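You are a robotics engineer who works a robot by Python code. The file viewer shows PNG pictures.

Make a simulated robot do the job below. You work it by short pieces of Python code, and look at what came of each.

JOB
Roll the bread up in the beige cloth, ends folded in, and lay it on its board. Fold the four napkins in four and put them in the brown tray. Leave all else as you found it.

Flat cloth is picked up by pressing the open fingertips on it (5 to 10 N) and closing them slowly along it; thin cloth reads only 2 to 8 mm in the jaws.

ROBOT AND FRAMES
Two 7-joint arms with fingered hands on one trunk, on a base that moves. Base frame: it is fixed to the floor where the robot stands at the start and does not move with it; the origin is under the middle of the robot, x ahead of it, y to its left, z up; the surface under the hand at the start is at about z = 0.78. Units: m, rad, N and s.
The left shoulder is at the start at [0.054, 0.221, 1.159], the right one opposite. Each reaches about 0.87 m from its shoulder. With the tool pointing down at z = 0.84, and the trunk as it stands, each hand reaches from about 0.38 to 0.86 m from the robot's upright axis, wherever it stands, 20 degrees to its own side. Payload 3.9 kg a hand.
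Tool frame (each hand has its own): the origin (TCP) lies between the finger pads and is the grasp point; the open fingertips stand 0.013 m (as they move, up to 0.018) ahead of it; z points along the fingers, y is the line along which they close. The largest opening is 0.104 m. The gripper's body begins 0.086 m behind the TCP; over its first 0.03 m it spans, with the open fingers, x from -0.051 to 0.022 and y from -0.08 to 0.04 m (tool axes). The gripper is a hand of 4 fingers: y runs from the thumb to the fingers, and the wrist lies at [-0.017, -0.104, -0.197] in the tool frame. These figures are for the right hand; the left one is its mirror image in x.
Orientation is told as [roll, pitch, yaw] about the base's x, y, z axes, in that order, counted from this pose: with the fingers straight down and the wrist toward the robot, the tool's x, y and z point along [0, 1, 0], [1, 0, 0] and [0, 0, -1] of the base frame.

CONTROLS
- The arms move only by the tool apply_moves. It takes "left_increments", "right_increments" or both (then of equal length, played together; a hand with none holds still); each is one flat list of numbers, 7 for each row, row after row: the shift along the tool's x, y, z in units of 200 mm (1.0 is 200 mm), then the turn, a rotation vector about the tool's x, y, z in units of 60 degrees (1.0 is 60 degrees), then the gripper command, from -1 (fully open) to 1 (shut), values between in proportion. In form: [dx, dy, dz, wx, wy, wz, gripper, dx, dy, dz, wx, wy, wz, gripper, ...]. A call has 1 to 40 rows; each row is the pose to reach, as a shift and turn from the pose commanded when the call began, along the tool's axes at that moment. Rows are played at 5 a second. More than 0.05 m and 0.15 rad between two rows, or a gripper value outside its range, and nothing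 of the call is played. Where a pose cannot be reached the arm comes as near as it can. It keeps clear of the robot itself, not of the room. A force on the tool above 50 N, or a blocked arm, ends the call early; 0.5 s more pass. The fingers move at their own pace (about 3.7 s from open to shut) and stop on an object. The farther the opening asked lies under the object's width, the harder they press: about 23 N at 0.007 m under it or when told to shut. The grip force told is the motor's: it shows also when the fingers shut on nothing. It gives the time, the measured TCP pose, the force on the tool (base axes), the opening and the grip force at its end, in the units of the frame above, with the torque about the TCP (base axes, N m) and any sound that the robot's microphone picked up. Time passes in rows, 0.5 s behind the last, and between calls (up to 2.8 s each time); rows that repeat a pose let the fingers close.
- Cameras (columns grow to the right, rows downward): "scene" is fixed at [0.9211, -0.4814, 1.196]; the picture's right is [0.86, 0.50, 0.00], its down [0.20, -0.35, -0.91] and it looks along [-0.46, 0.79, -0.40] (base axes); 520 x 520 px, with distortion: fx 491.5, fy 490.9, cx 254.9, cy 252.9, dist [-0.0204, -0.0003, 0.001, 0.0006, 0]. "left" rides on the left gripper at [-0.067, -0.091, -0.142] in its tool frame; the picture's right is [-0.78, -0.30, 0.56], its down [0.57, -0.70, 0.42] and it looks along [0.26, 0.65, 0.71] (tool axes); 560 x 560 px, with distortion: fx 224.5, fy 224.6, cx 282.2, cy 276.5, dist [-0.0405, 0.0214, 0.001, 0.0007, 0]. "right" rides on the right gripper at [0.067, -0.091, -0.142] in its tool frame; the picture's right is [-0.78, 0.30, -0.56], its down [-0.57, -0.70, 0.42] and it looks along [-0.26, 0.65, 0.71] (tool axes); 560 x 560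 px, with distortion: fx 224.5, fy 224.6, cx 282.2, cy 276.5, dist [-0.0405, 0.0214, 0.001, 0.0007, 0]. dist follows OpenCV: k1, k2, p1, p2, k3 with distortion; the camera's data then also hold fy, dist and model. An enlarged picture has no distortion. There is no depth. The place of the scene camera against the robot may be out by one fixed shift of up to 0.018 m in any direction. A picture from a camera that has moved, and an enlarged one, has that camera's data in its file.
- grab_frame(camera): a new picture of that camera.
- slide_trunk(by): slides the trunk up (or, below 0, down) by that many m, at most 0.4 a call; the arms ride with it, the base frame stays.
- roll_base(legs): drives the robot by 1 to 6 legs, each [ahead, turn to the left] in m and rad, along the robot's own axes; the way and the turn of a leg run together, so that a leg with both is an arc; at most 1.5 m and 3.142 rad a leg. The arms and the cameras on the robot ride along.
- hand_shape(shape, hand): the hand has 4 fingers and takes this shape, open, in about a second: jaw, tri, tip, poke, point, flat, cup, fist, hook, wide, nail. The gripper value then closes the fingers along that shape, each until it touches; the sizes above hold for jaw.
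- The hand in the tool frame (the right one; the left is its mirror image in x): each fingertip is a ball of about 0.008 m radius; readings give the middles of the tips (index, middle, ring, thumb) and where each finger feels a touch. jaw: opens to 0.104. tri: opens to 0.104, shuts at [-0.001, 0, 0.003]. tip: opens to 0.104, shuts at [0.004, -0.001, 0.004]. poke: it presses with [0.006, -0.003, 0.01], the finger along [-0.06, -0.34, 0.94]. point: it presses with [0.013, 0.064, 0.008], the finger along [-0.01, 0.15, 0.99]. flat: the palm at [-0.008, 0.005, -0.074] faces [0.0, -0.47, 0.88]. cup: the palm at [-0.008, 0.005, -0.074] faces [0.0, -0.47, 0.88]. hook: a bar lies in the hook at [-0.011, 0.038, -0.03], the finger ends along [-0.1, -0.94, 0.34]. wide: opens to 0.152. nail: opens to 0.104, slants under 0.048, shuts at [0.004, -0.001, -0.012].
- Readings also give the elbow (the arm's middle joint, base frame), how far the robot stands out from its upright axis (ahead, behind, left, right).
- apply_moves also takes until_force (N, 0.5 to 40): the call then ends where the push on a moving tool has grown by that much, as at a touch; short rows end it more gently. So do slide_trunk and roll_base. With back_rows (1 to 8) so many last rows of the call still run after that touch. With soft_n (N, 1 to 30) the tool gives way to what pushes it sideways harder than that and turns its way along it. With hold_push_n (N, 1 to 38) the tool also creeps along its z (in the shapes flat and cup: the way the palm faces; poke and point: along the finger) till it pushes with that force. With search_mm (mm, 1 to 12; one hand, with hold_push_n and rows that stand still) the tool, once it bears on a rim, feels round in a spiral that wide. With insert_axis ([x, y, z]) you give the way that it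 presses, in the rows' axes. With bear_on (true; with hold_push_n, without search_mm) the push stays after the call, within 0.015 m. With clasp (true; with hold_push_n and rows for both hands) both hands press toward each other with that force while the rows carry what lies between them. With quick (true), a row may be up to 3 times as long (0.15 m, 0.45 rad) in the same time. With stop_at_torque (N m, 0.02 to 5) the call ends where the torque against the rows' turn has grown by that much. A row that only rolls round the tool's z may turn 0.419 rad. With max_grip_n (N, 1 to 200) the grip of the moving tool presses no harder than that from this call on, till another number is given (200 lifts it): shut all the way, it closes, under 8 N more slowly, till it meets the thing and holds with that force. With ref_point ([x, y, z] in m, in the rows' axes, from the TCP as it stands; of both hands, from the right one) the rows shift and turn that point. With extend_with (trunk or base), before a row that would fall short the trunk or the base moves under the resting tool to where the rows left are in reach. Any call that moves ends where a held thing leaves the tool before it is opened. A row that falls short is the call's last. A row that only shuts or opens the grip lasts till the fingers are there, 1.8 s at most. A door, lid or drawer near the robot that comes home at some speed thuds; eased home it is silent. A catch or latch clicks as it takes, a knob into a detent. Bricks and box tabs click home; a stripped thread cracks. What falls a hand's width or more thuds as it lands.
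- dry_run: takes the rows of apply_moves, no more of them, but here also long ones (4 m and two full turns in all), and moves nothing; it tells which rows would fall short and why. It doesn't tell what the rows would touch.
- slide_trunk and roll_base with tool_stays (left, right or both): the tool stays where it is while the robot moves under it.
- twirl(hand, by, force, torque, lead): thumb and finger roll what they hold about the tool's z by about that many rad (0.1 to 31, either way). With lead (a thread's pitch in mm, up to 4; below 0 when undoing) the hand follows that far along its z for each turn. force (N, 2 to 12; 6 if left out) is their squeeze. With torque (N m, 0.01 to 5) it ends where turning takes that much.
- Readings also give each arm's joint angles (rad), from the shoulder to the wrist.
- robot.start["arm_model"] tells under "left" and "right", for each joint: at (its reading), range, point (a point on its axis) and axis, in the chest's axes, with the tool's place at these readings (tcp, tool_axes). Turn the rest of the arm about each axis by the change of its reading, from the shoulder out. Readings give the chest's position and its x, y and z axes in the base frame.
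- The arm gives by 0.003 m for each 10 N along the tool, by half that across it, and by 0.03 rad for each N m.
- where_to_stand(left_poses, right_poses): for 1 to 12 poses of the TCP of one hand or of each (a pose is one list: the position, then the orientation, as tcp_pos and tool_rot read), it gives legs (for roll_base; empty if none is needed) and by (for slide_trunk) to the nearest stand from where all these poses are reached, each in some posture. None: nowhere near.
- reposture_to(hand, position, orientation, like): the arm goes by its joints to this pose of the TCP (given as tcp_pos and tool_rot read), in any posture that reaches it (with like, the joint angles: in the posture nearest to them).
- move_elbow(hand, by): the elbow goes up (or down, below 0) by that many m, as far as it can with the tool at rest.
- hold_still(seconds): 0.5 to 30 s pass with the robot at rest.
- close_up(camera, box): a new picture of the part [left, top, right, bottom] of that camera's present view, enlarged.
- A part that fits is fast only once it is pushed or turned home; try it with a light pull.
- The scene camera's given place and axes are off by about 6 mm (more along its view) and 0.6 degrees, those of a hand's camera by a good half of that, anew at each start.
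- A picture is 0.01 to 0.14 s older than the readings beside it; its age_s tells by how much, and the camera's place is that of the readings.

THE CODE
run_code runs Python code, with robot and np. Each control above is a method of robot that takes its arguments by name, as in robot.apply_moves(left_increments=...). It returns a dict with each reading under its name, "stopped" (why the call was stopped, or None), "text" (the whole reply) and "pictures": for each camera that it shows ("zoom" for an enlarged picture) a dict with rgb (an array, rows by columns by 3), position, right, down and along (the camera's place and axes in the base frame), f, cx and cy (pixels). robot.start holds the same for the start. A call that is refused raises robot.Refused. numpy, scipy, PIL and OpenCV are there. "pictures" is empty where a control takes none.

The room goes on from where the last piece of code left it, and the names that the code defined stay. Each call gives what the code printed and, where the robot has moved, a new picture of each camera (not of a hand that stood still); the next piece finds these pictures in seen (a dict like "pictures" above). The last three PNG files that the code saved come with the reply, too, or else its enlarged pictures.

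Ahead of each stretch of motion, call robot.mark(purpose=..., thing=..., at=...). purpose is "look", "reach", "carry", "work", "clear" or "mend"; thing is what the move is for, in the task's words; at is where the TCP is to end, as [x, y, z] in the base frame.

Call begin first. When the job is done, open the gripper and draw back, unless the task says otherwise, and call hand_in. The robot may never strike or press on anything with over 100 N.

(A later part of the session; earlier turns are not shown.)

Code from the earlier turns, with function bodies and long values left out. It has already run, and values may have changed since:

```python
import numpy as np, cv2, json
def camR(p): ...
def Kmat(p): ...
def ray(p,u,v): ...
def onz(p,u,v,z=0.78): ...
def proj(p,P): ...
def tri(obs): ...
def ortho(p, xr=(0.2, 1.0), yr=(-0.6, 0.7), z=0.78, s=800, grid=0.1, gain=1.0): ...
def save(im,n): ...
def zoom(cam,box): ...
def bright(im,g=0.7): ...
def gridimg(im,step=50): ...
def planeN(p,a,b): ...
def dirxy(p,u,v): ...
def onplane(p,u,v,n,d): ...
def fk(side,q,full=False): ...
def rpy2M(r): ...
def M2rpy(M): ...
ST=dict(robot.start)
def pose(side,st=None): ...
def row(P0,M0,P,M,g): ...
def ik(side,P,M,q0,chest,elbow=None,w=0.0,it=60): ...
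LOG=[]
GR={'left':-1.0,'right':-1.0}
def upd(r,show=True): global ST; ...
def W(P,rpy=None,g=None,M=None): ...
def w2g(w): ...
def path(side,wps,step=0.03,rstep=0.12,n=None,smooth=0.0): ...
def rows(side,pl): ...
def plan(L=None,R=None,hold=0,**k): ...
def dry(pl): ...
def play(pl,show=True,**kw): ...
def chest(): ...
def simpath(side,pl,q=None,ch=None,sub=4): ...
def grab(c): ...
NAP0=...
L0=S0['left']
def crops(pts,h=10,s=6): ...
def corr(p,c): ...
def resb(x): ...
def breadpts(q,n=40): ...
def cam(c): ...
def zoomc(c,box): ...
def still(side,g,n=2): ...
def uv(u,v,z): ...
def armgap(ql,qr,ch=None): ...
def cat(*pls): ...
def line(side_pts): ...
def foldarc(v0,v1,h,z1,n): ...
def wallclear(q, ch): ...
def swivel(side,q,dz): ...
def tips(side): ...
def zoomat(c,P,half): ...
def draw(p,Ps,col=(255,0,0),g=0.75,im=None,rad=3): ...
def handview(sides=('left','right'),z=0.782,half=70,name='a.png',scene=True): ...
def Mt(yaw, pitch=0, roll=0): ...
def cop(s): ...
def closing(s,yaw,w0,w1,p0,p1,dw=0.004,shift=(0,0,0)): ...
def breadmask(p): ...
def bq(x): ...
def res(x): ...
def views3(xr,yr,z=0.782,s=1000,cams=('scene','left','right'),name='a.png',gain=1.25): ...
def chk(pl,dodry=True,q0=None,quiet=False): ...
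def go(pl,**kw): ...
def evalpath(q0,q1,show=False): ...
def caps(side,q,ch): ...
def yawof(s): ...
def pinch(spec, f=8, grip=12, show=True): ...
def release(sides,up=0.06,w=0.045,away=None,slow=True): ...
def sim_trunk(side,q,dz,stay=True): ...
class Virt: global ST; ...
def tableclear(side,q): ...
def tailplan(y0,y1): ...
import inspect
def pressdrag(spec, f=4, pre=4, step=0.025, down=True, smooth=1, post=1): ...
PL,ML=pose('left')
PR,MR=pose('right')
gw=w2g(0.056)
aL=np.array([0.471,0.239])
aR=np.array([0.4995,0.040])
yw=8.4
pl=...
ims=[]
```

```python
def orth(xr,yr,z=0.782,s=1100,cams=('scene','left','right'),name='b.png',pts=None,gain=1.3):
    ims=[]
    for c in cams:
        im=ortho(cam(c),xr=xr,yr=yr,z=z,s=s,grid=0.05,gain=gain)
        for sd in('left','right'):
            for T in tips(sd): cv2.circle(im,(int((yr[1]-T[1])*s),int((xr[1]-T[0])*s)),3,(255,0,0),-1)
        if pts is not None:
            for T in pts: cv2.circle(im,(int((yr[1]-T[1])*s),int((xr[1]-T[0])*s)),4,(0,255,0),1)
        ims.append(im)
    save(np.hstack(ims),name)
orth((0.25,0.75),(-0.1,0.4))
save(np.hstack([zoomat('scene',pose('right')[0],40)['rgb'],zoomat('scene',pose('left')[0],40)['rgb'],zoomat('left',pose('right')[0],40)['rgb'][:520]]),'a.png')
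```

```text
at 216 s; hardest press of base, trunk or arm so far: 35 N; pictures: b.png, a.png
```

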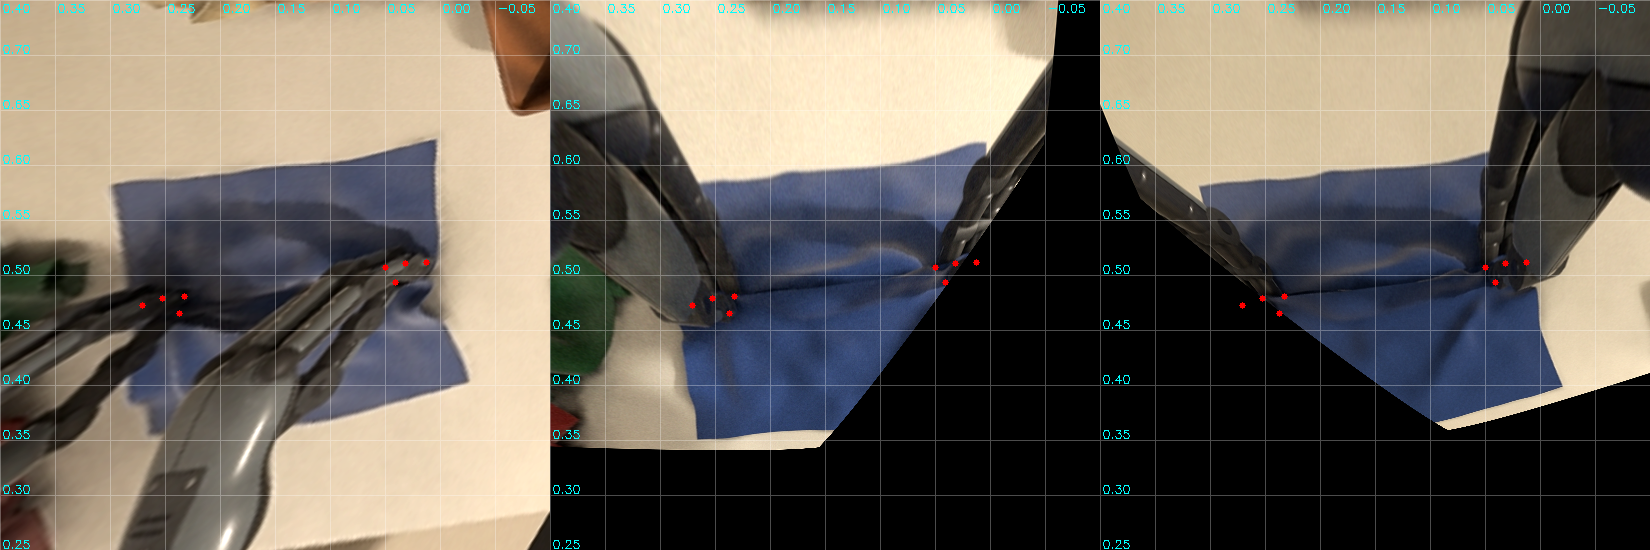

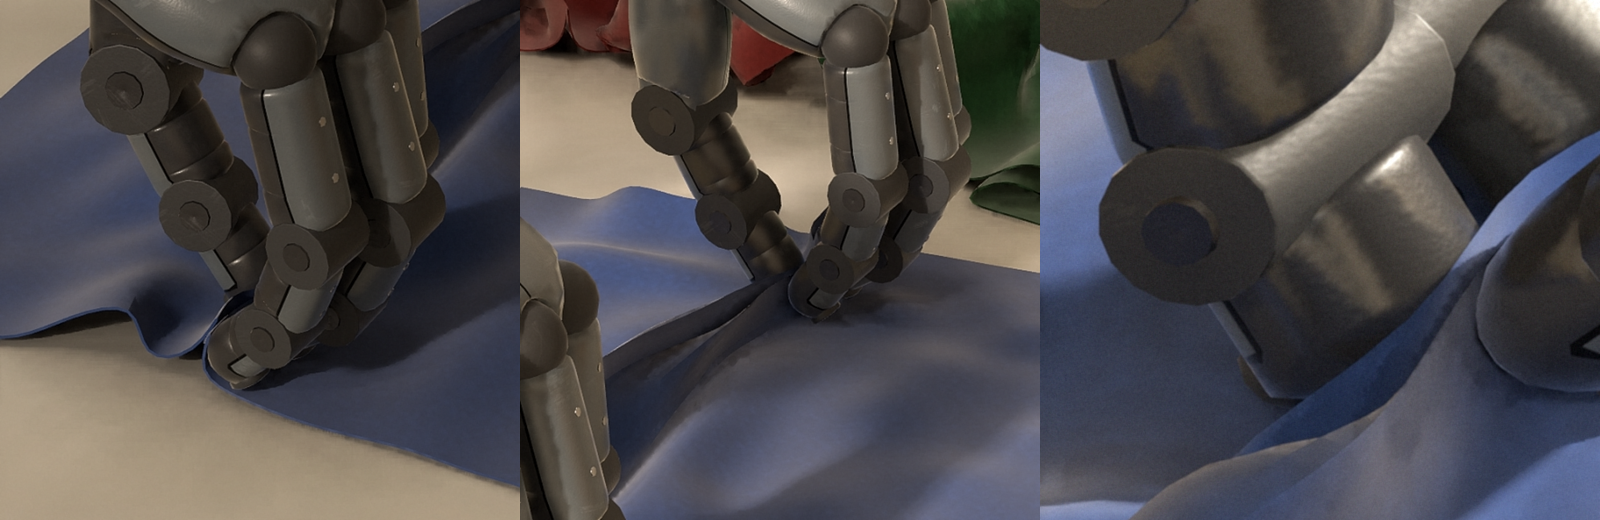

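```python
PL,ML=pose('left'); PR,MR=pose('right')
u=np.array([np.cos(np.radians(yw)),np.sin(np.radians(yw)),0]); v=np.array([-u[1],u[0],0]); Z=np.array([0,0,1.])
sh=-0.03*v
robot.mark(purpose='work',thing='blue napkin: first fold',at=list(PL+0.08*u+0.165*Z+sh))
pl=plan(L=[W(PL+0.02*Z),W(PL+0.10*Z+0.005*u+0.001*v),W(PL+0.15*Z+0.03*u+0.4*sh+0.002*v),W(PL+0.165*Z+0.08*u+sh+0.002*v,M=Mt(yw,-3))],
        R=[W(PR+0.02*Z),W(PR+0.10*Z+0.005*u-0.001*v),W(PR+0.15*Z+0.03*u+0.4*sh-0.002*v),W(PR+0.165*Z+0.08*u+sh-0.002*v,M=Mt(yw,-3))],step=0.02,smooth=1)
r=go(pl,max_grip_n=16)
print(ST['left_fingertips'],ST['right_fingertips'])
C=(pose('left')[0]+pose('right')[0])/2-[0,0,0.07]
save(zoomat('scene',C,110)['rgb'],'a.png')
```

```text
t 219.0 stopped None chest [-0.0001, 0.0004, 1.3386]
  l [0.5517, 0.2241, 0.9509] [ 0.1 -2.6  8.3] F [0.1, 0.4, 0.3] w 0.0078 g 15.8 el [0.1219, 0.36, 1.087] q [0.082, 0.545, -0.468, 1.937, 0.044, -1.225, 0.805]
  r [0.582, 0.0199, 0.951] [-0.1 -2.6  8.2] F [0.1, 0.0, 0.0] w 0.0041 g 15.8 el [0.306, -0.317, 1.1828] q [0.85, 0.55, -1.302, 1.67, 0.283, -1.157, 1.347]
  rows 11 wall s 17
[[-0.0084, 0.0103, 0.0025], [0.0109, 0.0093, 0.002], [0.03, 0.0077, -0.0001], [-0.0002, -0.0043, -0.0001]] [[0.0076, 0.01, 0.004], [-0.011, 0.0091, 0.0025], [-0.0301, 0.0051, 0.0001], [-0.0001, -0.0045, 0.0009]]
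at 219 s; hardest press of base, trunk or arm so far: 35 N; pictures: scene, right, left, a.png
```

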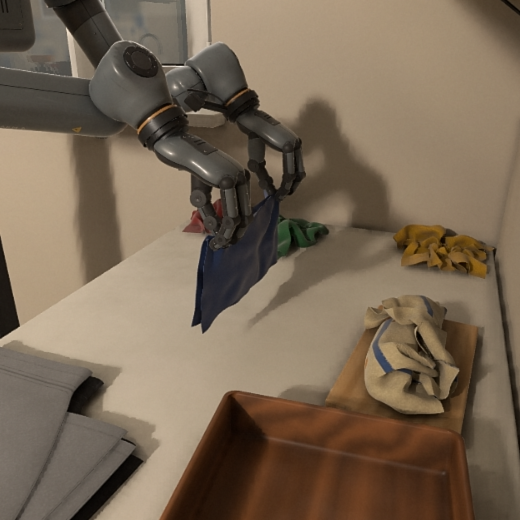

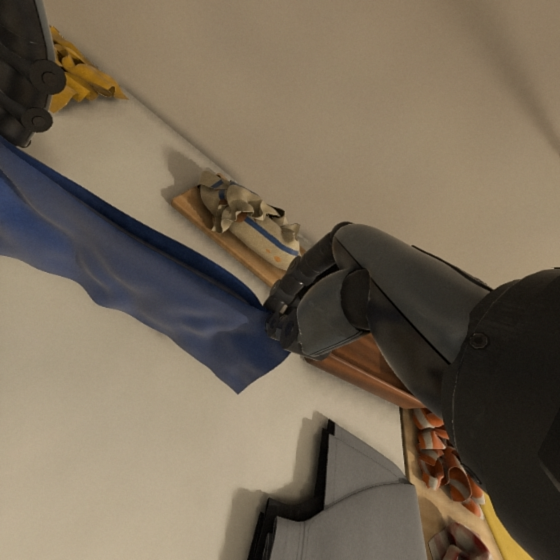

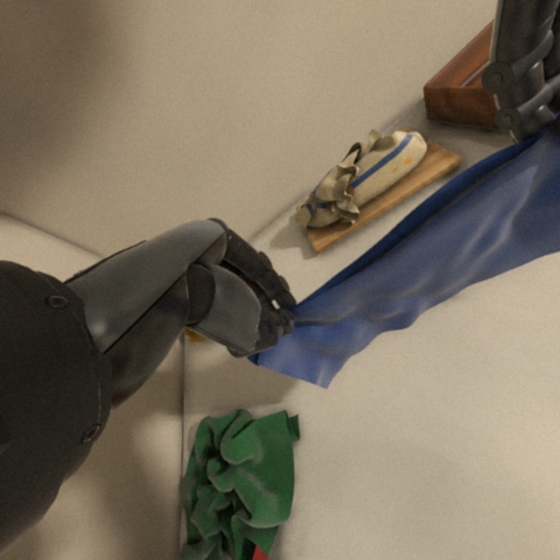

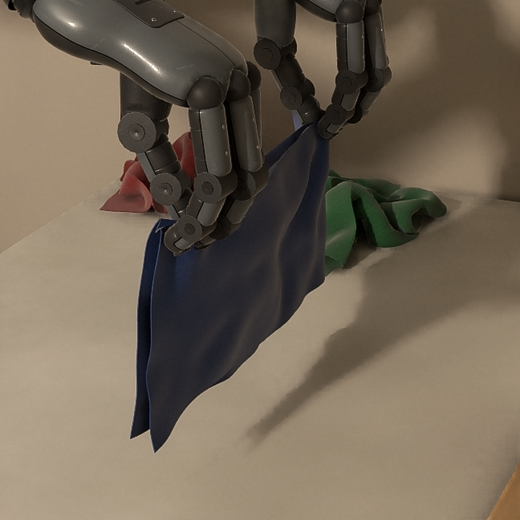

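```python
PL,ML=pose('left'); PR,MR=pose('right')
def layw(P,u,yw,zt=0.915,ze=0.801,pe=-18,L=0.135):
    q=lambda a,z:np.r_[(P+a*u)[:2],z]
    return [W(q(-0.005,zt+0.005),M=Mt(yw,-4)),W(q(-0.045,zt-0.025),M=Mt(yw,-8)),W(q(-0.095,zt-0.07),M=Mt(yw,-13)),W(q(-L+0.01,ze+0.012),M=Mt(yw,pe+1)),W(q(-L-0.015,ze),M=Mt(yw,pe))]
pl=plan(L=layw(PL,u,yw),R=layw(PR,u,yw),step=0.018,smooth=1)
Q=chk(pl)
robot.mark(purpose='work',thing='blue napkin: first fold',at=list(pl['left'][-1][0]))
r=go(pl)
orth((0.25,0.75),(-0.15,0.35))
C=(pose('left')[0]+pose('right')[0])/2+[0.05,0,0]
save(zoomat('scene',C,100)['rgb'],'a.png')
```

```text
left err 0.0000 margin [0.65 0.74 2.01 0.6  1.79 0.84 1.56] elbow [-0.058  0.298  1.086] q [-0.51  0.34 -0.5   1.7  -1.07 -0.5   1.44] wall,sill [0.077 0.033]
  right err 0.0000 margin [1.58 0.94 1.   0.84 2.22 0.88 1.1 ] elbow [ 0.198 -0.342  1.104] q [ 0.43  0.56 -1.57  1.57 -0.64 -1.07  1.9 ] 
  gap (0.028, 8, 8) row 1 of 13
  dry: every row is in reach
t 223.7 stopped None chest [0.0002, 0.0003, 1.3381]
  l [0.4036, 0.2007, 0.8] [ -0.1 -18.    8.5] F [0.4, 0.4, 0.9] w 0.0077 g 16.0 el [-0.0579, 0.296, 1.0851] q [-0.508, 0.332, -0.496, 1.698, -1.077, -0.497, 1.443]
  r [0.4346, -0.0024, 0.802] [ -0.3 -17.9   8.5] F [0.2, 0.0, 0.2] w 0.0041 g 15.8 el [0.201, -0.343, 1.105] q [0.44, 0.559, -1.576, 1.573, -0.627, -1.075, 1.895]
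  rows 13 wall s 26
at 224 s; hardest press of base, trunk or arm so far: 35 N; pictures: scene, right, left, b.png, a.png
```

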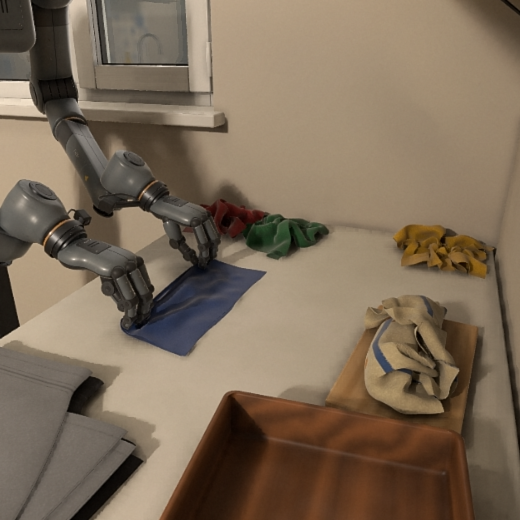

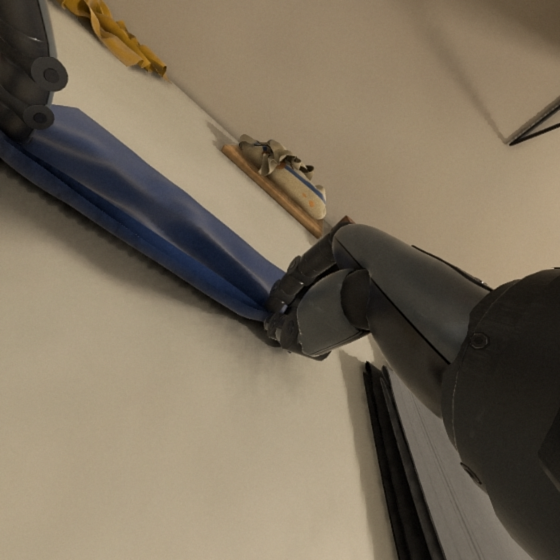

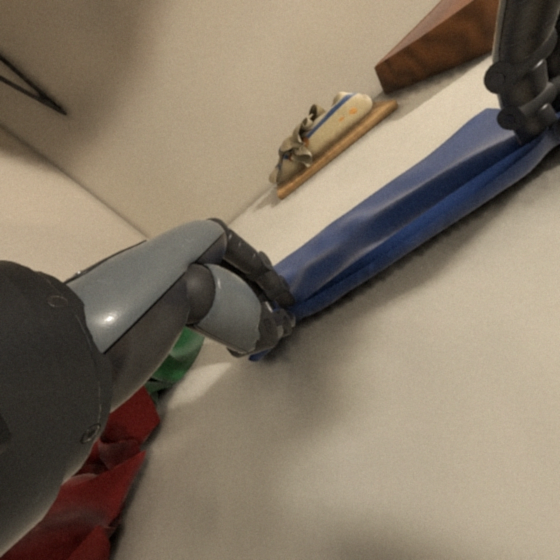

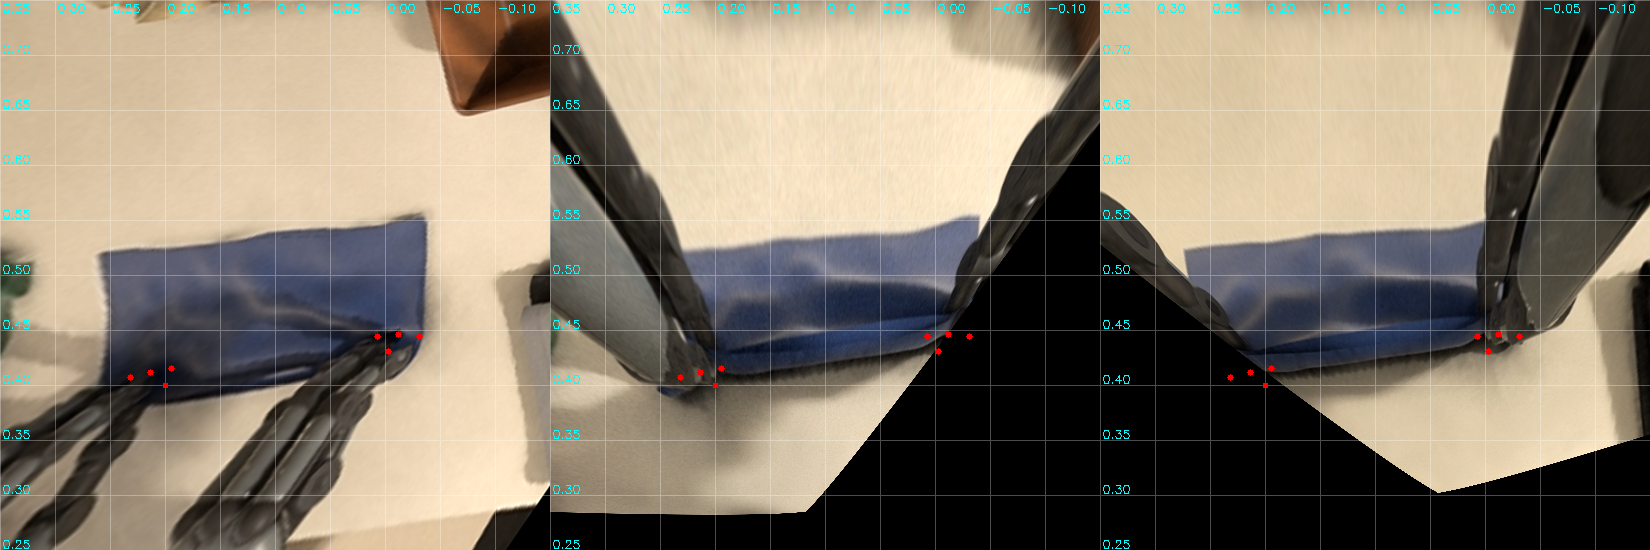

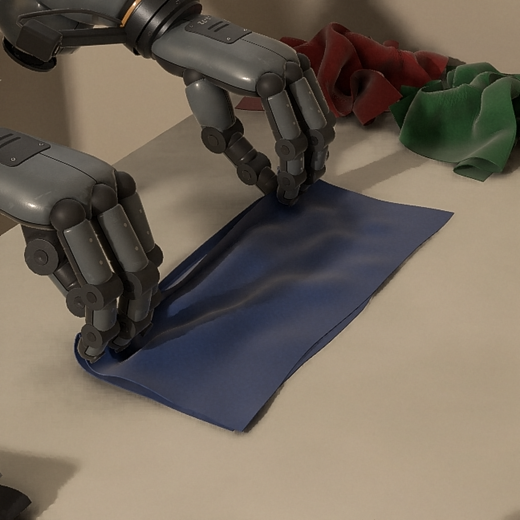

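```python
def rel2(s,u,w=0.05,up=0.06,pe=-18,yw=8.4,sweep=0.022):
    P,M=pose(s)
    return [(P-0.003*u,M,w2g(0.012)),(P-0.008*u+0.002*Z,M,w2g(0.022)),(P-0.014*u+0.004*Z,M,w2g(0.032)),(P-0.022*u+0.007*Z,M,w2g(0.042)),(P-(0.022+sweep*0.6)*u+0.012*Z,M,w2g(w)),(P-(0.022+sweep)*u+0.026*Z,M,w2g(w)),(P-(0.022+sweep)*u+up*0.75*Z,Mt(yw,pe+5),w2g(w)),(P-(0.015+sweep)*u+up*Z,Mt(yw,pe+10),w2g(w))]
pl={s:rel2(s,u) for s in('left','right')}
robot.mark(purpose='clear',thing='blue napkin',at=list(pl['left'][-1][0]))
r=go(pl)
orth((0.25,0.75),(-0.15,0.35))
save(zoomat('scene',[0.47,0.11,0.79],100)['rgb'],'a.png')
```

```text
t 225.9 stopped None chest [0.001, 0.0002, 1.3381]
  l [0.3669, 0.1957, 0.8604] [-0.1 -8.   8.5] F [0.2, 0.6, 0.2] w 0.0487 g 0.0 el [-0.0752, 0.329, 1.1069] q [-0.571, 0.471, -0.588, 2.08, -0.609, -0.824, 1.049]
  r [0.3971, -0.0083, 0.8616] [ 0.1 -7.9  8.5] F [0.0, 0.2, 0.0] w 0.0478 g 0.2 el [0.201, -0.3739, 1.124] q [0.45, 0.682, -1.532, 1.939, -0.353, -1.229, 1.658]
  rows 8 wall s 7
at 226 s; hardest press of base, trunk or arm so far: 35 N; pictures: scene, right, left, b.png, a.png
```

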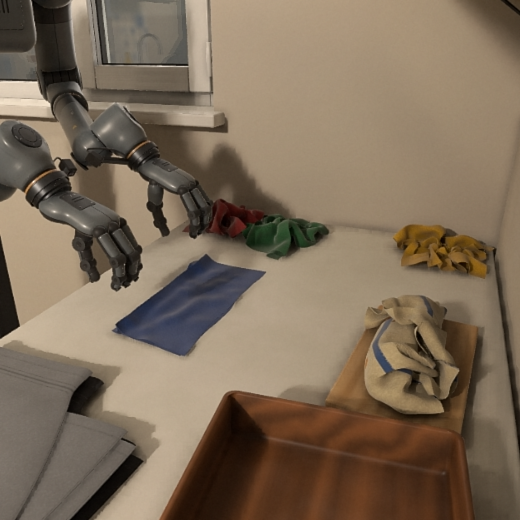

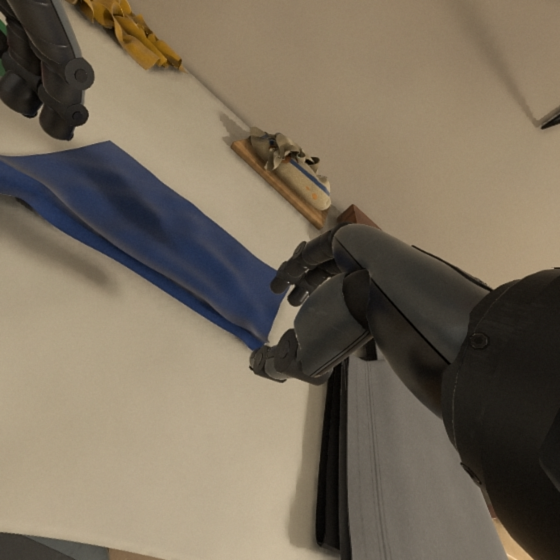

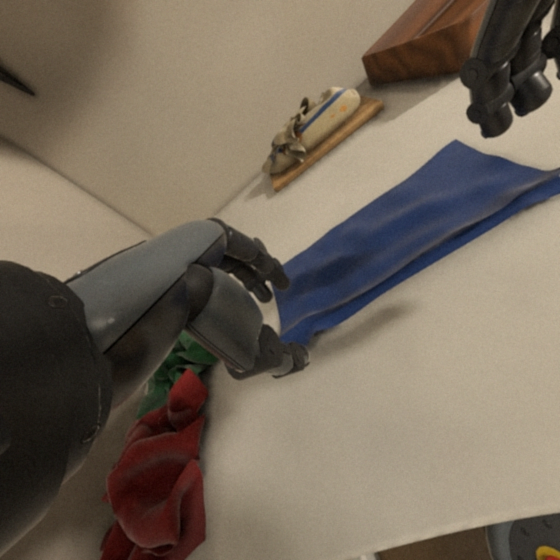

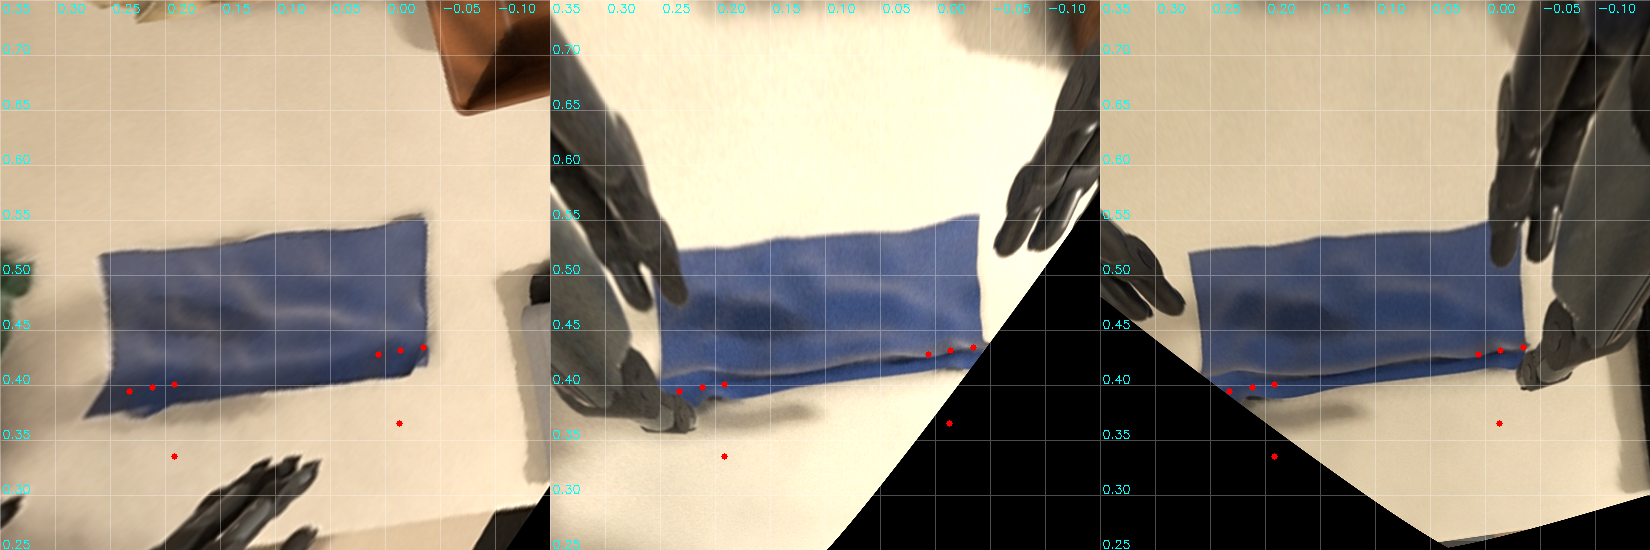

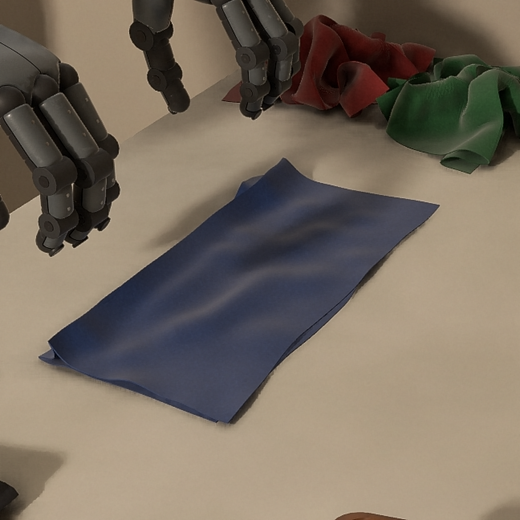

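```python
p=zoomc('scene',[140,360,500,520]) if False else None
im=ortho(cam('scene'),xr=(0.6,1.0),yr=(-0.45,0.0),z=0.83,s=1400,grid=0.05,gain=1.3)
im2=ortho(cam('scene'),xr=(0.6,1.0),yr=(-0.45,0.0),z=0.786,s=1400,grid=0.05,gain=1.6)
save(np.hstack([im,im2]),'a.png')
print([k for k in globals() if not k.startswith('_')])
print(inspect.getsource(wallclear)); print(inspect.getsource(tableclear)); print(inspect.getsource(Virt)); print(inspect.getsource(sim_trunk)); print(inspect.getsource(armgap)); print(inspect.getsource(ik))
```

```text
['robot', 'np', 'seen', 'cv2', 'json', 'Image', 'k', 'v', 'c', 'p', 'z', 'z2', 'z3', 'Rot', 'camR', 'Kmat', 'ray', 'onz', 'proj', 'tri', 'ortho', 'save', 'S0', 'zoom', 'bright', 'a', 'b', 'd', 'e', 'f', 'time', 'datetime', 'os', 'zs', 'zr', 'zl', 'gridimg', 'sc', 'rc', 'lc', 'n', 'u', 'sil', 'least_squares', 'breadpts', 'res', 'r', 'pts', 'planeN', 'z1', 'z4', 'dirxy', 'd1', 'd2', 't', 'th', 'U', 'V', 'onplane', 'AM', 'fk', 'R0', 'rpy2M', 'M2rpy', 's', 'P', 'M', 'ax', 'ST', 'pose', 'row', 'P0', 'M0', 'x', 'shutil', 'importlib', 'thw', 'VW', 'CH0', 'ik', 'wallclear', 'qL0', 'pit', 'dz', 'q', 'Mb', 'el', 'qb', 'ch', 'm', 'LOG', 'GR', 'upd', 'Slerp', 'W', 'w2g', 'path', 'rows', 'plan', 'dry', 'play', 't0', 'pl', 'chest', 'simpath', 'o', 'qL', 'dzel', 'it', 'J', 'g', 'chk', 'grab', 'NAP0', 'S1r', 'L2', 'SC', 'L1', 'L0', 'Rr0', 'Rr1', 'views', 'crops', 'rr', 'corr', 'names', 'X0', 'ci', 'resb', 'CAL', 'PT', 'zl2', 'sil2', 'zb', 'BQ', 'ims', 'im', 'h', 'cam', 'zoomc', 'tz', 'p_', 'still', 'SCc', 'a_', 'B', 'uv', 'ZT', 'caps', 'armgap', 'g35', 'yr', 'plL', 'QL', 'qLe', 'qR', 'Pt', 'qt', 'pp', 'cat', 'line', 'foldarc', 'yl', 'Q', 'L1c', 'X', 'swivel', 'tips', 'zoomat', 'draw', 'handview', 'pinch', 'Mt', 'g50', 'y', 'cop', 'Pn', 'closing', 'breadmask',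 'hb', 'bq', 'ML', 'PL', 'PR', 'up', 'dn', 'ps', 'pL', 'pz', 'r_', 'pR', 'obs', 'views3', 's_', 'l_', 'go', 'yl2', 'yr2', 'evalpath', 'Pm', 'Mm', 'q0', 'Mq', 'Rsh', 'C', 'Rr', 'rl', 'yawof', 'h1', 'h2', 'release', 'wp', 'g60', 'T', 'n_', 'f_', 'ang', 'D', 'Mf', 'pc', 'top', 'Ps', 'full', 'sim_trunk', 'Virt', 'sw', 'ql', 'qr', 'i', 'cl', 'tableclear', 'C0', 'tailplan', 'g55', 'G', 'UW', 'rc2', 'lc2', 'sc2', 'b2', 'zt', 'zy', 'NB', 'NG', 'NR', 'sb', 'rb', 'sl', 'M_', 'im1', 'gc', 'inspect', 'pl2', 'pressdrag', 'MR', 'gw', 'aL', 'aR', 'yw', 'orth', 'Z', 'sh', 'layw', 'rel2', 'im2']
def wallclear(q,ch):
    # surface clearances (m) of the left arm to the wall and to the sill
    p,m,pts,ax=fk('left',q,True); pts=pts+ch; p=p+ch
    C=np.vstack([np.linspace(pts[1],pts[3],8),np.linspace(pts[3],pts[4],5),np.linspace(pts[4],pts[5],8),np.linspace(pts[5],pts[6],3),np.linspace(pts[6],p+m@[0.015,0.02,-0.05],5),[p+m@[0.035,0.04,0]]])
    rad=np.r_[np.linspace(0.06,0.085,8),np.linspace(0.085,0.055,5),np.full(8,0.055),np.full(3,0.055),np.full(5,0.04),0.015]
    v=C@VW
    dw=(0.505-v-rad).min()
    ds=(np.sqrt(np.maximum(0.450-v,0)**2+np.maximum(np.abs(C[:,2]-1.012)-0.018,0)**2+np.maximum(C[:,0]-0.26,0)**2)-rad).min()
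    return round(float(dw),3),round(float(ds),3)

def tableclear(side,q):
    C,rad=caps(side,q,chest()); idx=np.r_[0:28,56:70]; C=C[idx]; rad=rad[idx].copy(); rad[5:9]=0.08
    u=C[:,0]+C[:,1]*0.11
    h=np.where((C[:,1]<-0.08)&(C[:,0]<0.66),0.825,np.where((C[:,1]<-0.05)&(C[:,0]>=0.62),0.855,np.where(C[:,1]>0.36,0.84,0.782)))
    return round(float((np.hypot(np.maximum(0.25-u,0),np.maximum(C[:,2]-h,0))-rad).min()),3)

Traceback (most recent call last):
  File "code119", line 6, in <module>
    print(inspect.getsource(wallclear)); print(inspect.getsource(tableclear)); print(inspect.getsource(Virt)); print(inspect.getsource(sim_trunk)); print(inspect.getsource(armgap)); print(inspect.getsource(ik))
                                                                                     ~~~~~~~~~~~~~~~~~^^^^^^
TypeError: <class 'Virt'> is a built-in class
at 226 s; hardest press of base, trunk or arm so far: 35 N; pictures: a.png
```

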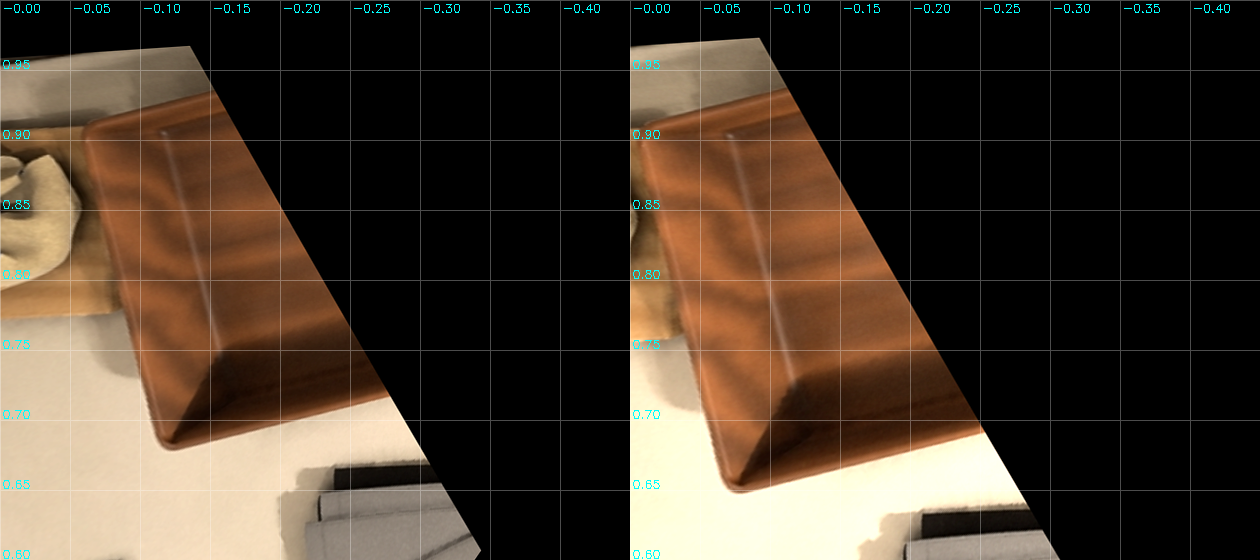

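```python
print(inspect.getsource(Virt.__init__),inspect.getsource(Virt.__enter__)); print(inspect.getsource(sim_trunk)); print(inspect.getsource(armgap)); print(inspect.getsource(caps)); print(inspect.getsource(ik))
yt=13.5; ut=np.array([np.cos(np.radians(yt)),np.sin(np.radians(yt)),0]); bt=np.array([ut[1],-ut[0],0]); OT=np.array([0.688,-0.122,0])
TP=lambda a,b,z: OT+a*ut+b*bt+z*Z
qR=np.array(ST['right_joint angles'])
# second pinch pose
pl=plan(R=[W([0.43,0.04,0.88],M=Mt(50,-4)),W([0.465,0.108,0.85],M=Mt(96,-0.6)),W([0.465,0.108,0.80])])
Q=chk(pl)
for cz in (1.337,1.28,1.24,1.2,1.16,1.12):
    out=[]
    for (a,b,z,pit) in [(0.205,0.075,0.925,-20),(0.205,0.075,0.925,-35),(0.09,0.075,0.805,-10),(0.03,0.075,0.93,-10),(0.16,0.075,0.805,-15),(0.16,0.075,0.805,-30),(0.205,0.22,0.925,-35),(0.16,0.22,0.805,-30)]:
        q=qR.copy(); ch=np.array([0,0,cz]); p0,m0=fk('right',q); 
        o=simpath('right',[(p0+ch+(TP(a,b,z)-p0-ch)*k/10,Mt(yt,pit),1) for k in range(1,11)],q=q,ch=ch,sub=1)
        out.append('%.3f/%.2f'%(o[-1][1],o[-1][0][3]))
    print(cz,out)
```

```text
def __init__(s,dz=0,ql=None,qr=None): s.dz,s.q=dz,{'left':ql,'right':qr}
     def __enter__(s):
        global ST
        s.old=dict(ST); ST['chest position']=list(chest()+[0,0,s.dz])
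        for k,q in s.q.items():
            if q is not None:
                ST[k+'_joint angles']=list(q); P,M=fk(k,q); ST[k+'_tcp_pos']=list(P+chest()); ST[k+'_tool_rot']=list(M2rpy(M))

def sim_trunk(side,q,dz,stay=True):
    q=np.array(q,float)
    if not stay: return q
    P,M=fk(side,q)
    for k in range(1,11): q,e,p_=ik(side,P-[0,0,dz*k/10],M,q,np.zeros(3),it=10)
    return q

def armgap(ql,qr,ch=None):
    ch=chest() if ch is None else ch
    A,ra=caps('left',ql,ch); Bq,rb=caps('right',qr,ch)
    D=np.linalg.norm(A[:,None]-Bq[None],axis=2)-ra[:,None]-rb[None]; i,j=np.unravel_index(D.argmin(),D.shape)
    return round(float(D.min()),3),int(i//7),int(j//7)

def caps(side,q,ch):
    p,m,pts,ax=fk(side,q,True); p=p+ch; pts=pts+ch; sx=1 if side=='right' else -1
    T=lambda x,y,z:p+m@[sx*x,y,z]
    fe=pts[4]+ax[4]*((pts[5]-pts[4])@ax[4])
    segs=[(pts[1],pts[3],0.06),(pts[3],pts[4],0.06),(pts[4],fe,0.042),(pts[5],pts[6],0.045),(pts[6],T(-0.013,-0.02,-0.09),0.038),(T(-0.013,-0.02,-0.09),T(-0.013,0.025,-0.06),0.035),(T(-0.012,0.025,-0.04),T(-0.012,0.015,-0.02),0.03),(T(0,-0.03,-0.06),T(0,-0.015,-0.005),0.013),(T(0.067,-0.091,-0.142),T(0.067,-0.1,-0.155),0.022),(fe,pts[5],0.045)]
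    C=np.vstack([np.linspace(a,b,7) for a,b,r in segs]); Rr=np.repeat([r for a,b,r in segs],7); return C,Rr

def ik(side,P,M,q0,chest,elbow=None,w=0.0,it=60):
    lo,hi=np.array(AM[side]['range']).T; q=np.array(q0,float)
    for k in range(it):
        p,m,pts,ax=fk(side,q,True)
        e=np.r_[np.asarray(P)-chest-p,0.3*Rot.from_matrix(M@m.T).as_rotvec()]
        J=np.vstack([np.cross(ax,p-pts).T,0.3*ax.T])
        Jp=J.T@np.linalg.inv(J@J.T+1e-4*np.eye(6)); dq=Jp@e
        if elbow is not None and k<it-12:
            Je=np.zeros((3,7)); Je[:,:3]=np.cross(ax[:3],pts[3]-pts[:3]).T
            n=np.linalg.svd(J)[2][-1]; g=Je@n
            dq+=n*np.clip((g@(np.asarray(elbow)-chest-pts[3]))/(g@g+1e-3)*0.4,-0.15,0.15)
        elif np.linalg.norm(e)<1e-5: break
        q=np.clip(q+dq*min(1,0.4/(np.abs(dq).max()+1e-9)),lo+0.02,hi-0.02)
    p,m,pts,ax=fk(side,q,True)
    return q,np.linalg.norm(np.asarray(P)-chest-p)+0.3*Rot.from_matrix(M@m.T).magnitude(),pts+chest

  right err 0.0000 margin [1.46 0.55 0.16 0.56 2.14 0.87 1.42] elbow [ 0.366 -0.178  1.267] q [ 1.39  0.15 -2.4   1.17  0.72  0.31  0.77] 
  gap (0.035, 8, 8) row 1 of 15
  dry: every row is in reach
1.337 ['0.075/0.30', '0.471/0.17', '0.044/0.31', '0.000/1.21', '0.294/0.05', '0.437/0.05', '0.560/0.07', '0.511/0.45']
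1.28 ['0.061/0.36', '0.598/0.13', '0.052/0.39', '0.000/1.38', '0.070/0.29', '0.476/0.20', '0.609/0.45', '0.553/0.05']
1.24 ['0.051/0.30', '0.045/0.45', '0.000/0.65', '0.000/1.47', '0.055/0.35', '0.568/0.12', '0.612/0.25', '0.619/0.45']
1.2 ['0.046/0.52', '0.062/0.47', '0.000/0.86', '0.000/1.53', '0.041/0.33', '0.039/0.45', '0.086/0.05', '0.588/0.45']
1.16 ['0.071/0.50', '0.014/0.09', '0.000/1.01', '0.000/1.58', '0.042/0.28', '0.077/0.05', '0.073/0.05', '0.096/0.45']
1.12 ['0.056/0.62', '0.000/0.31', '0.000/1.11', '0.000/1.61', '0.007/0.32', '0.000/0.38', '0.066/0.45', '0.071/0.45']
at 226 s; hardest press of base, trunk or arm so far: 35 N; pictures: scene
```

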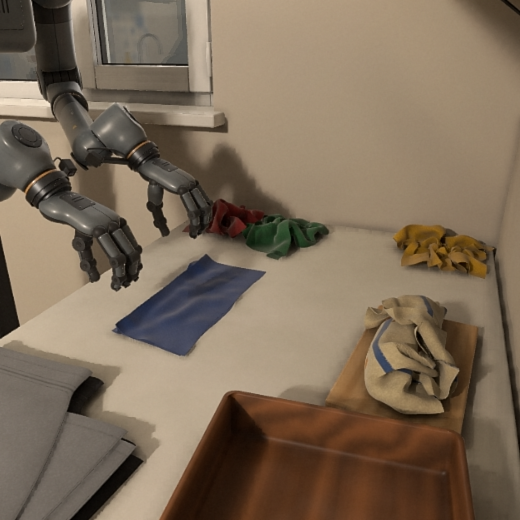

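```python
def P6(P,M): return [float(x) for x in np.r_[P,M2rpy(M)]]
for poses in ([P6(TP(0.205,0.075,0.925),Mt(yt,-20)),P6(TP(0.09,0.075,0.805),Mt(yt,-10))],
              [P6(TP(0.205,0.075,0.925),Mt(yt,-10)),P6(TP(0.09,0.075,0.805),Mt(yt,-10)),P6(TP(0.205,0.22,0.925),Mt(yt,-10))],
              [P6(TP(0.11,0.02,0.925),Mt(yt+90,-5)),P6(TP(0.11,0.17,0.805),Mt(yt+90,-10))]):
    r=robot.where_to_stand(right_poses=poses); print({k:v for k,v in r.items() if k!='pictures'})
save(np.hstack([bright(zoomc('left',[400,440,560,560])['rgb']) if False else zoomc('left',[400,400,560,560])['rgb'],zoomc('right',[0,400,160,560])['rgb']]),'a.png')
print(type(L0),type(NAP0),type(LOG), len(LOG))
print(robot.start['text'][:3000])
```

```text
{'stopped': None, 'text': 'legs: [[0.225, 0.0]]\nby: 0.0', 'legs': [[0.225, 0.0]], 'by': 0.0}
{'stopped': None, 'text': 'legs: [[0.0, -0.321], [0.2372, 0.0], [0.0, 0.321]]\nby: -0.2', 'legs': [[0.0, -0.321], [0.2372, 0.0], [0.0, 0.321]], 'by': -0.2}
{'stopped': None, 'text': 'legs: [[0.0, -0.588], [0.2704, 0.0], [0.0, 1.112]]\nby: -0.2', 'legs': [[0.0, -0.588], [0.2704, 0.0], [0.0, 1.112]], 'by': -0.2}
<class 'dict'> <class 'dict'> <class 'list'> 82
t: 0.0
left_tcp_pos: [0.3792, 0.4737, 0.9313]
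left_tool_rot: [0.005, 0.002, 0.003]
left_force: [0.0, 0.0, 0.0]
left_torque: [0.0, 0.0, 0.0]
left_width: 0.1036
left_grasp_force: 0.0
left_shape: jaw
left_fingertips: [[-0.0122, 0.0592, 0.0031], [0.0117, 0.0598, 0.0035], [0.0354, 0.0597, 0.0002], [-0.0002, -0.0601, 0.0009]]
left_joint angles: [-0.881, 1.103, 0.763, 2.363, 1.203, -1.031, 0.251]
left_elbow: [-0.076, 0.4733, 1.0947]
right_tcp_pos: [0.5017, 0.018, 0.9435]
right_tool_rot: [-0.002, 0.002, 0.009]
right_force: [0.0, 0.0, 0.0]
right_torque: [0.0, 0.0, 0.0]
right_width: 0.1037
right_grasp_force: 0.1
right_shape: jaw
right_fingertips: [[0.0115, 0.0586, 0.0027], [-0.0111, 0.0596, 0.0044], [-0.0353, 0.0592, -0.0002], [-0.0001, -0.0594, 0.0012]]
right_joint angles: [1.269, 0.764, -1.068, 1.925, -2.281, 1.56, -1.813]
right_elbow: [0.352, -0.34, 1.1331]
trunk travel left (down, up): [-0.604, 0.336]
robot x, y, heading: [0.0022, 0.0004, 0.004]
stands out: [0.58, 0.24, 0.54, 0.4]
chest position: [0.0001, 0.0001, 1.1516]
chest axes: [[1.0, 0.0, -0.0001], [0.0, 1.0, -0.0001], [0.0001, 0.0001, 1.0]]
at 226 s; hardest press of base, trunk or arm so far: 35 N; pictures: scene, a.png
```

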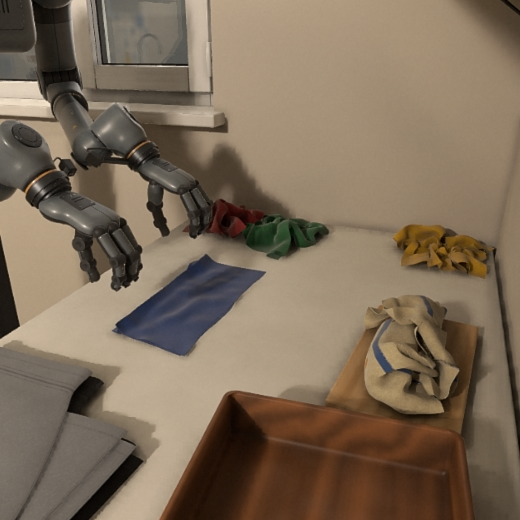

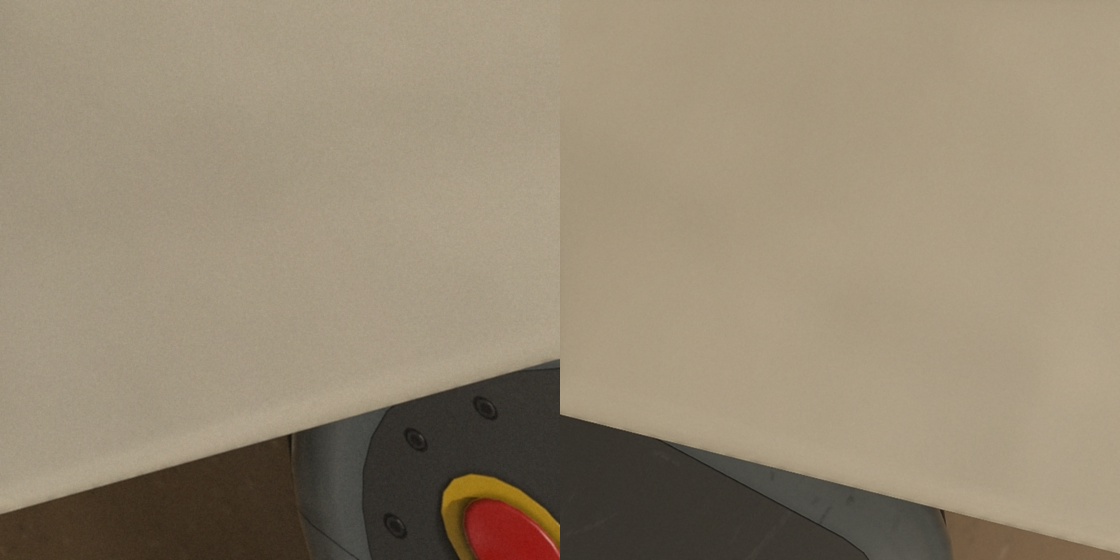

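```python
ims=[]
for z in (0.2,0.3):
    ims.append(np.maximum(ortho(cam('left'),xr=(-0.1,0.4),yr=(-0.45,0.45),z=z,s=700,grid=0.1,gain=1.6),0))
    ims.append(ortho(cam('right'),xr=(-0.1,0.4),yr=(-0.45,0.45),z=z,s=700,grid=0.1,gain=1.6))
save(np.vstack([np.hstack(ims[:2]),np.hstack(ims[2:])]),'a.png')
p=cam('scene')
for uv in[(0,245),(15,325),(30,50),(32,5)]:
    d=ray(p,*uv); P=np.array(p['position'])
    print(uv,[ (P+d*(y-P[1])/d[1]).round(3) for y in(-0.08,0,0.08)])
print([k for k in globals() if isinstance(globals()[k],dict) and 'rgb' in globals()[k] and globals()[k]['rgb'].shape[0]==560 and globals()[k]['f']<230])
save(np.clip(zoomc('scene',[0,0,340,340])['rgb']*1.6,0,255).astype(np.uint8),'b.png')
```

```text
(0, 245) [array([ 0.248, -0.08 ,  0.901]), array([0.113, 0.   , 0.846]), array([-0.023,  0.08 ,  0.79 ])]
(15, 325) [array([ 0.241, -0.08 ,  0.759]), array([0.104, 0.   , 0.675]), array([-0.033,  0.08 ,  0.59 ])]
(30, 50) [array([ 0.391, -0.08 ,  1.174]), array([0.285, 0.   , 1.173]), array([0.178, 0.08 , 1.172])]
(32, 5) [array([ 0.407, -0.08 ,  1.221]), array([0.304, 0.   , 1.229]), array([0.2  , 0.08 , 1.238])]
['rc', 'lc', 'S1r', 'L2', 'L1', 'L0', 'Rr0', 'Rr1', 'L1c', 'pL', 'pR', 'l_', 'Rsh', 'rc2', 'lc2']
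at 226 s; hardest press of base, trunk or arm so far: 35 N; pictures: a.png, b.png
```

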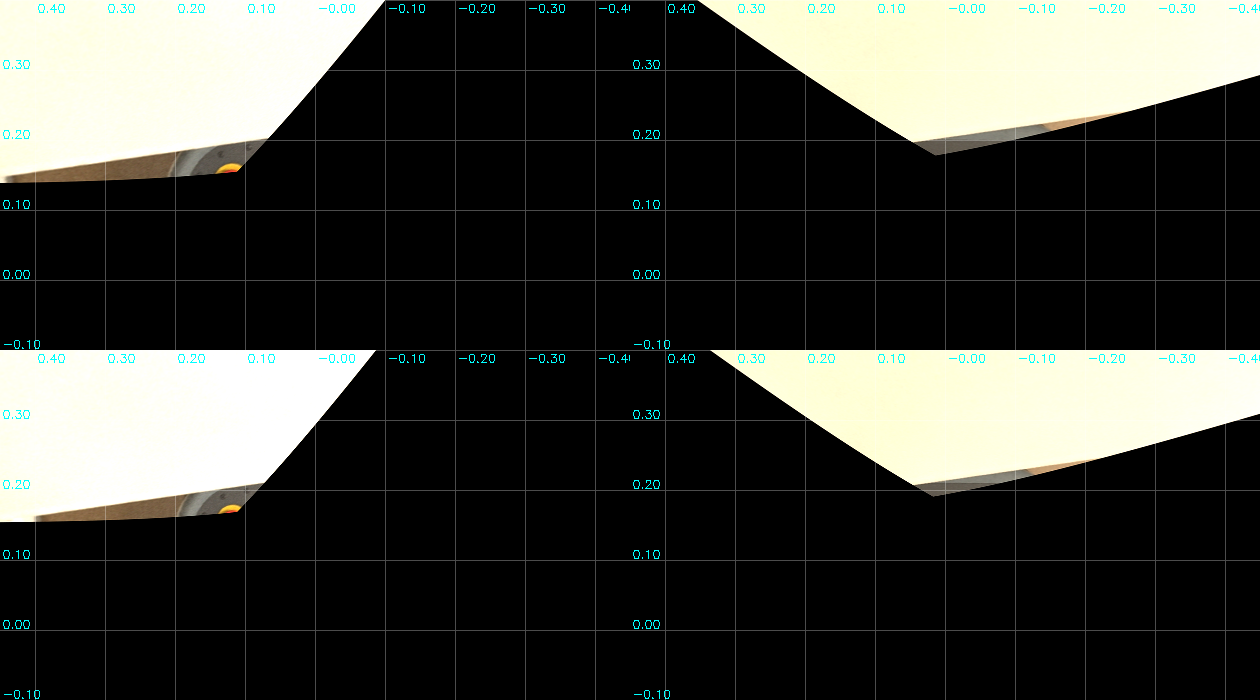

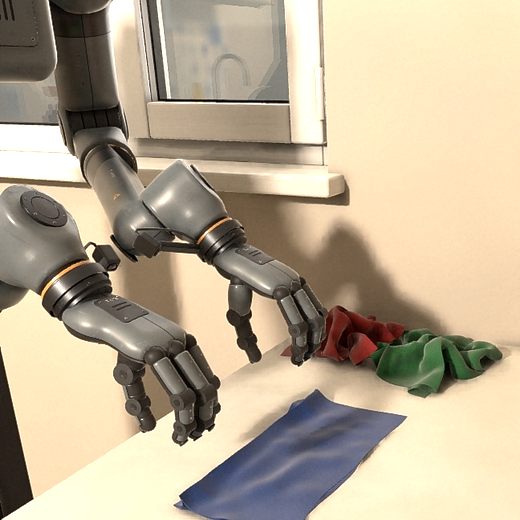

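```python
C2=np.array([0.466,0.108,0.0]); y2=96.5; g2=w2g(0.06)
PL,ML=pose('left'); PR,MR=pose('right')
plA=plan(L=[W([0.45,0.28,0.90],M=Mt(15,-8),g=0.5),W([0.62,0.35,0.92],M=Mt(20,-10),g=0.8)],R=[W([0.43,0.04,0.875],M=Mt(50,-4)),W(C2+0.845*Z,M=Mt(y2-8,-1),g=g2),W(C2+0.805*Z,M=Mt(y2,-0.6))],smooth=1)
Q=chk(plA); ql,qr=Q['left'][-1],Q['right'][-1]
with Virt(0,ql,qr):
    plB=plan(R=[W(C2+0.93*Z),W([0.50,0.07,0.975],M=Mt(80,-5)),W(TP(0.02,0.085,0.99),M=Mt(yt,-20))],smooth=1)
    Q=chk(plB,dodry=False); qr=Q['right'][-1]
for dz in(-0.1,-0.16,-0.21):
    ql2=sim_trunk('left',ql,dz); qr2=sim_trunk('right',qr,dz)
    print(dz,wallclear(ql2,chest()+[0,0,dz]),fk('left',ql2,True)[2][3]+chest()+[0,0,dz],ql2.round(2),qr2.round(2))
with Virt(-0.21,ql2,qr2):
    plC=plan(R=[W(TP(0.12,0.085,0.98),M=Mt(yt,-30)),W(TP(0.18,0.085,0.94),M=Mt(yt,-30)),W(TP(0.14,0.085,0.89),M=Mt(yt,-22)),W(TP(0.07,0.085,0.81),M=Mt(yt,-8))],smooth=1)
    Q=chk(plC,dodry=False); print([ (q[3].round(2),tableclear('right',q)) for q in Q['right']])
```

```text
left err 0.0000 margin [0.62 0.89 2.01 0.42 2.32 1.03 1.98] elbow [0.141 0.366 1.094] q [ 0.14  0.56 -0.33  1.59 -0.03 -0.94  0.89] wall,sill [0.058 0.021]
  right err 0.0000 margin [1.55 0.56 0.17 0.57 2.18 0.87 1.41] elbow [ 0.367 -0.18   1.271] q [ 1.4   0.16 -2.4   1.17  0.69  0.32  0.8 ] 
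  gap (0.046, 8, 8) row 1 of 14
  dry: every row is in reach
  right err 0.0000 margin [1.25 0.62 0.2  0.72 2.18 1.6  1.72] elbow [ 0.275 -0.413  1.236] q [ 0.83  0.95 -1.24  1.42  0.18 -0.41  1.28] 
  gap (0.082, 9, 5) row 4 of 19
-0.1 (0.054, -0.001) [0.1544 0.3868 1.0119] [ 0.19  0.64 -0.25  1.82  0.11 -1.19  0.81] [ 1.03  1.13 -1.31  1.65  0.46 -0.52  1.19]
-0.16 (0.048, -0.002) [0.1714 0.3954 0.9651] [ 0.25  0.68 -0.2   1.91  0.19 -1.34  0.78] [ 1.16  1.21 -1.33  1.73  0.63 -0.57  1.11]
-0.21 (0.045, 0.014) [0.1901 0.4007 0.9287] [ 0.32  0.71 -0.16  1.95  0.26 -1.45  0.75] [ 1.26  1.25 -1.33  1.77  0.79 -0.63  1.03]
  right err 0.0000 margin [1.68 1.1  1.   0.86 1.87 1.43 1.91] elbow [ 0.341 -0.359  1.099] q [ 1.25  0.83 -1.57  1.21  1.   -0.47  0.85] 
  gap (0.322, 0, 0) row 1 of 12
[(np.float64(1.66), 0.212), (np.float64(1.53), 0.198), (np.float64(1.4), 0.18), (np.float64(1.24), 0.167), (np.float64(1.07), 0.142), (np.float64(0.93), 0.109), (np.float64(0.93), 0.103), (np.float64(1.01), 0.108), (np.float64(1.07), 0.095), (np.float64(1.13), 0.081), (np.float64(1.18), 0.066), (np.float64(1.21), 0.051)]
at 226 s; hardest press of base, trunk or arm so far: 35 N; pictures: scene
```

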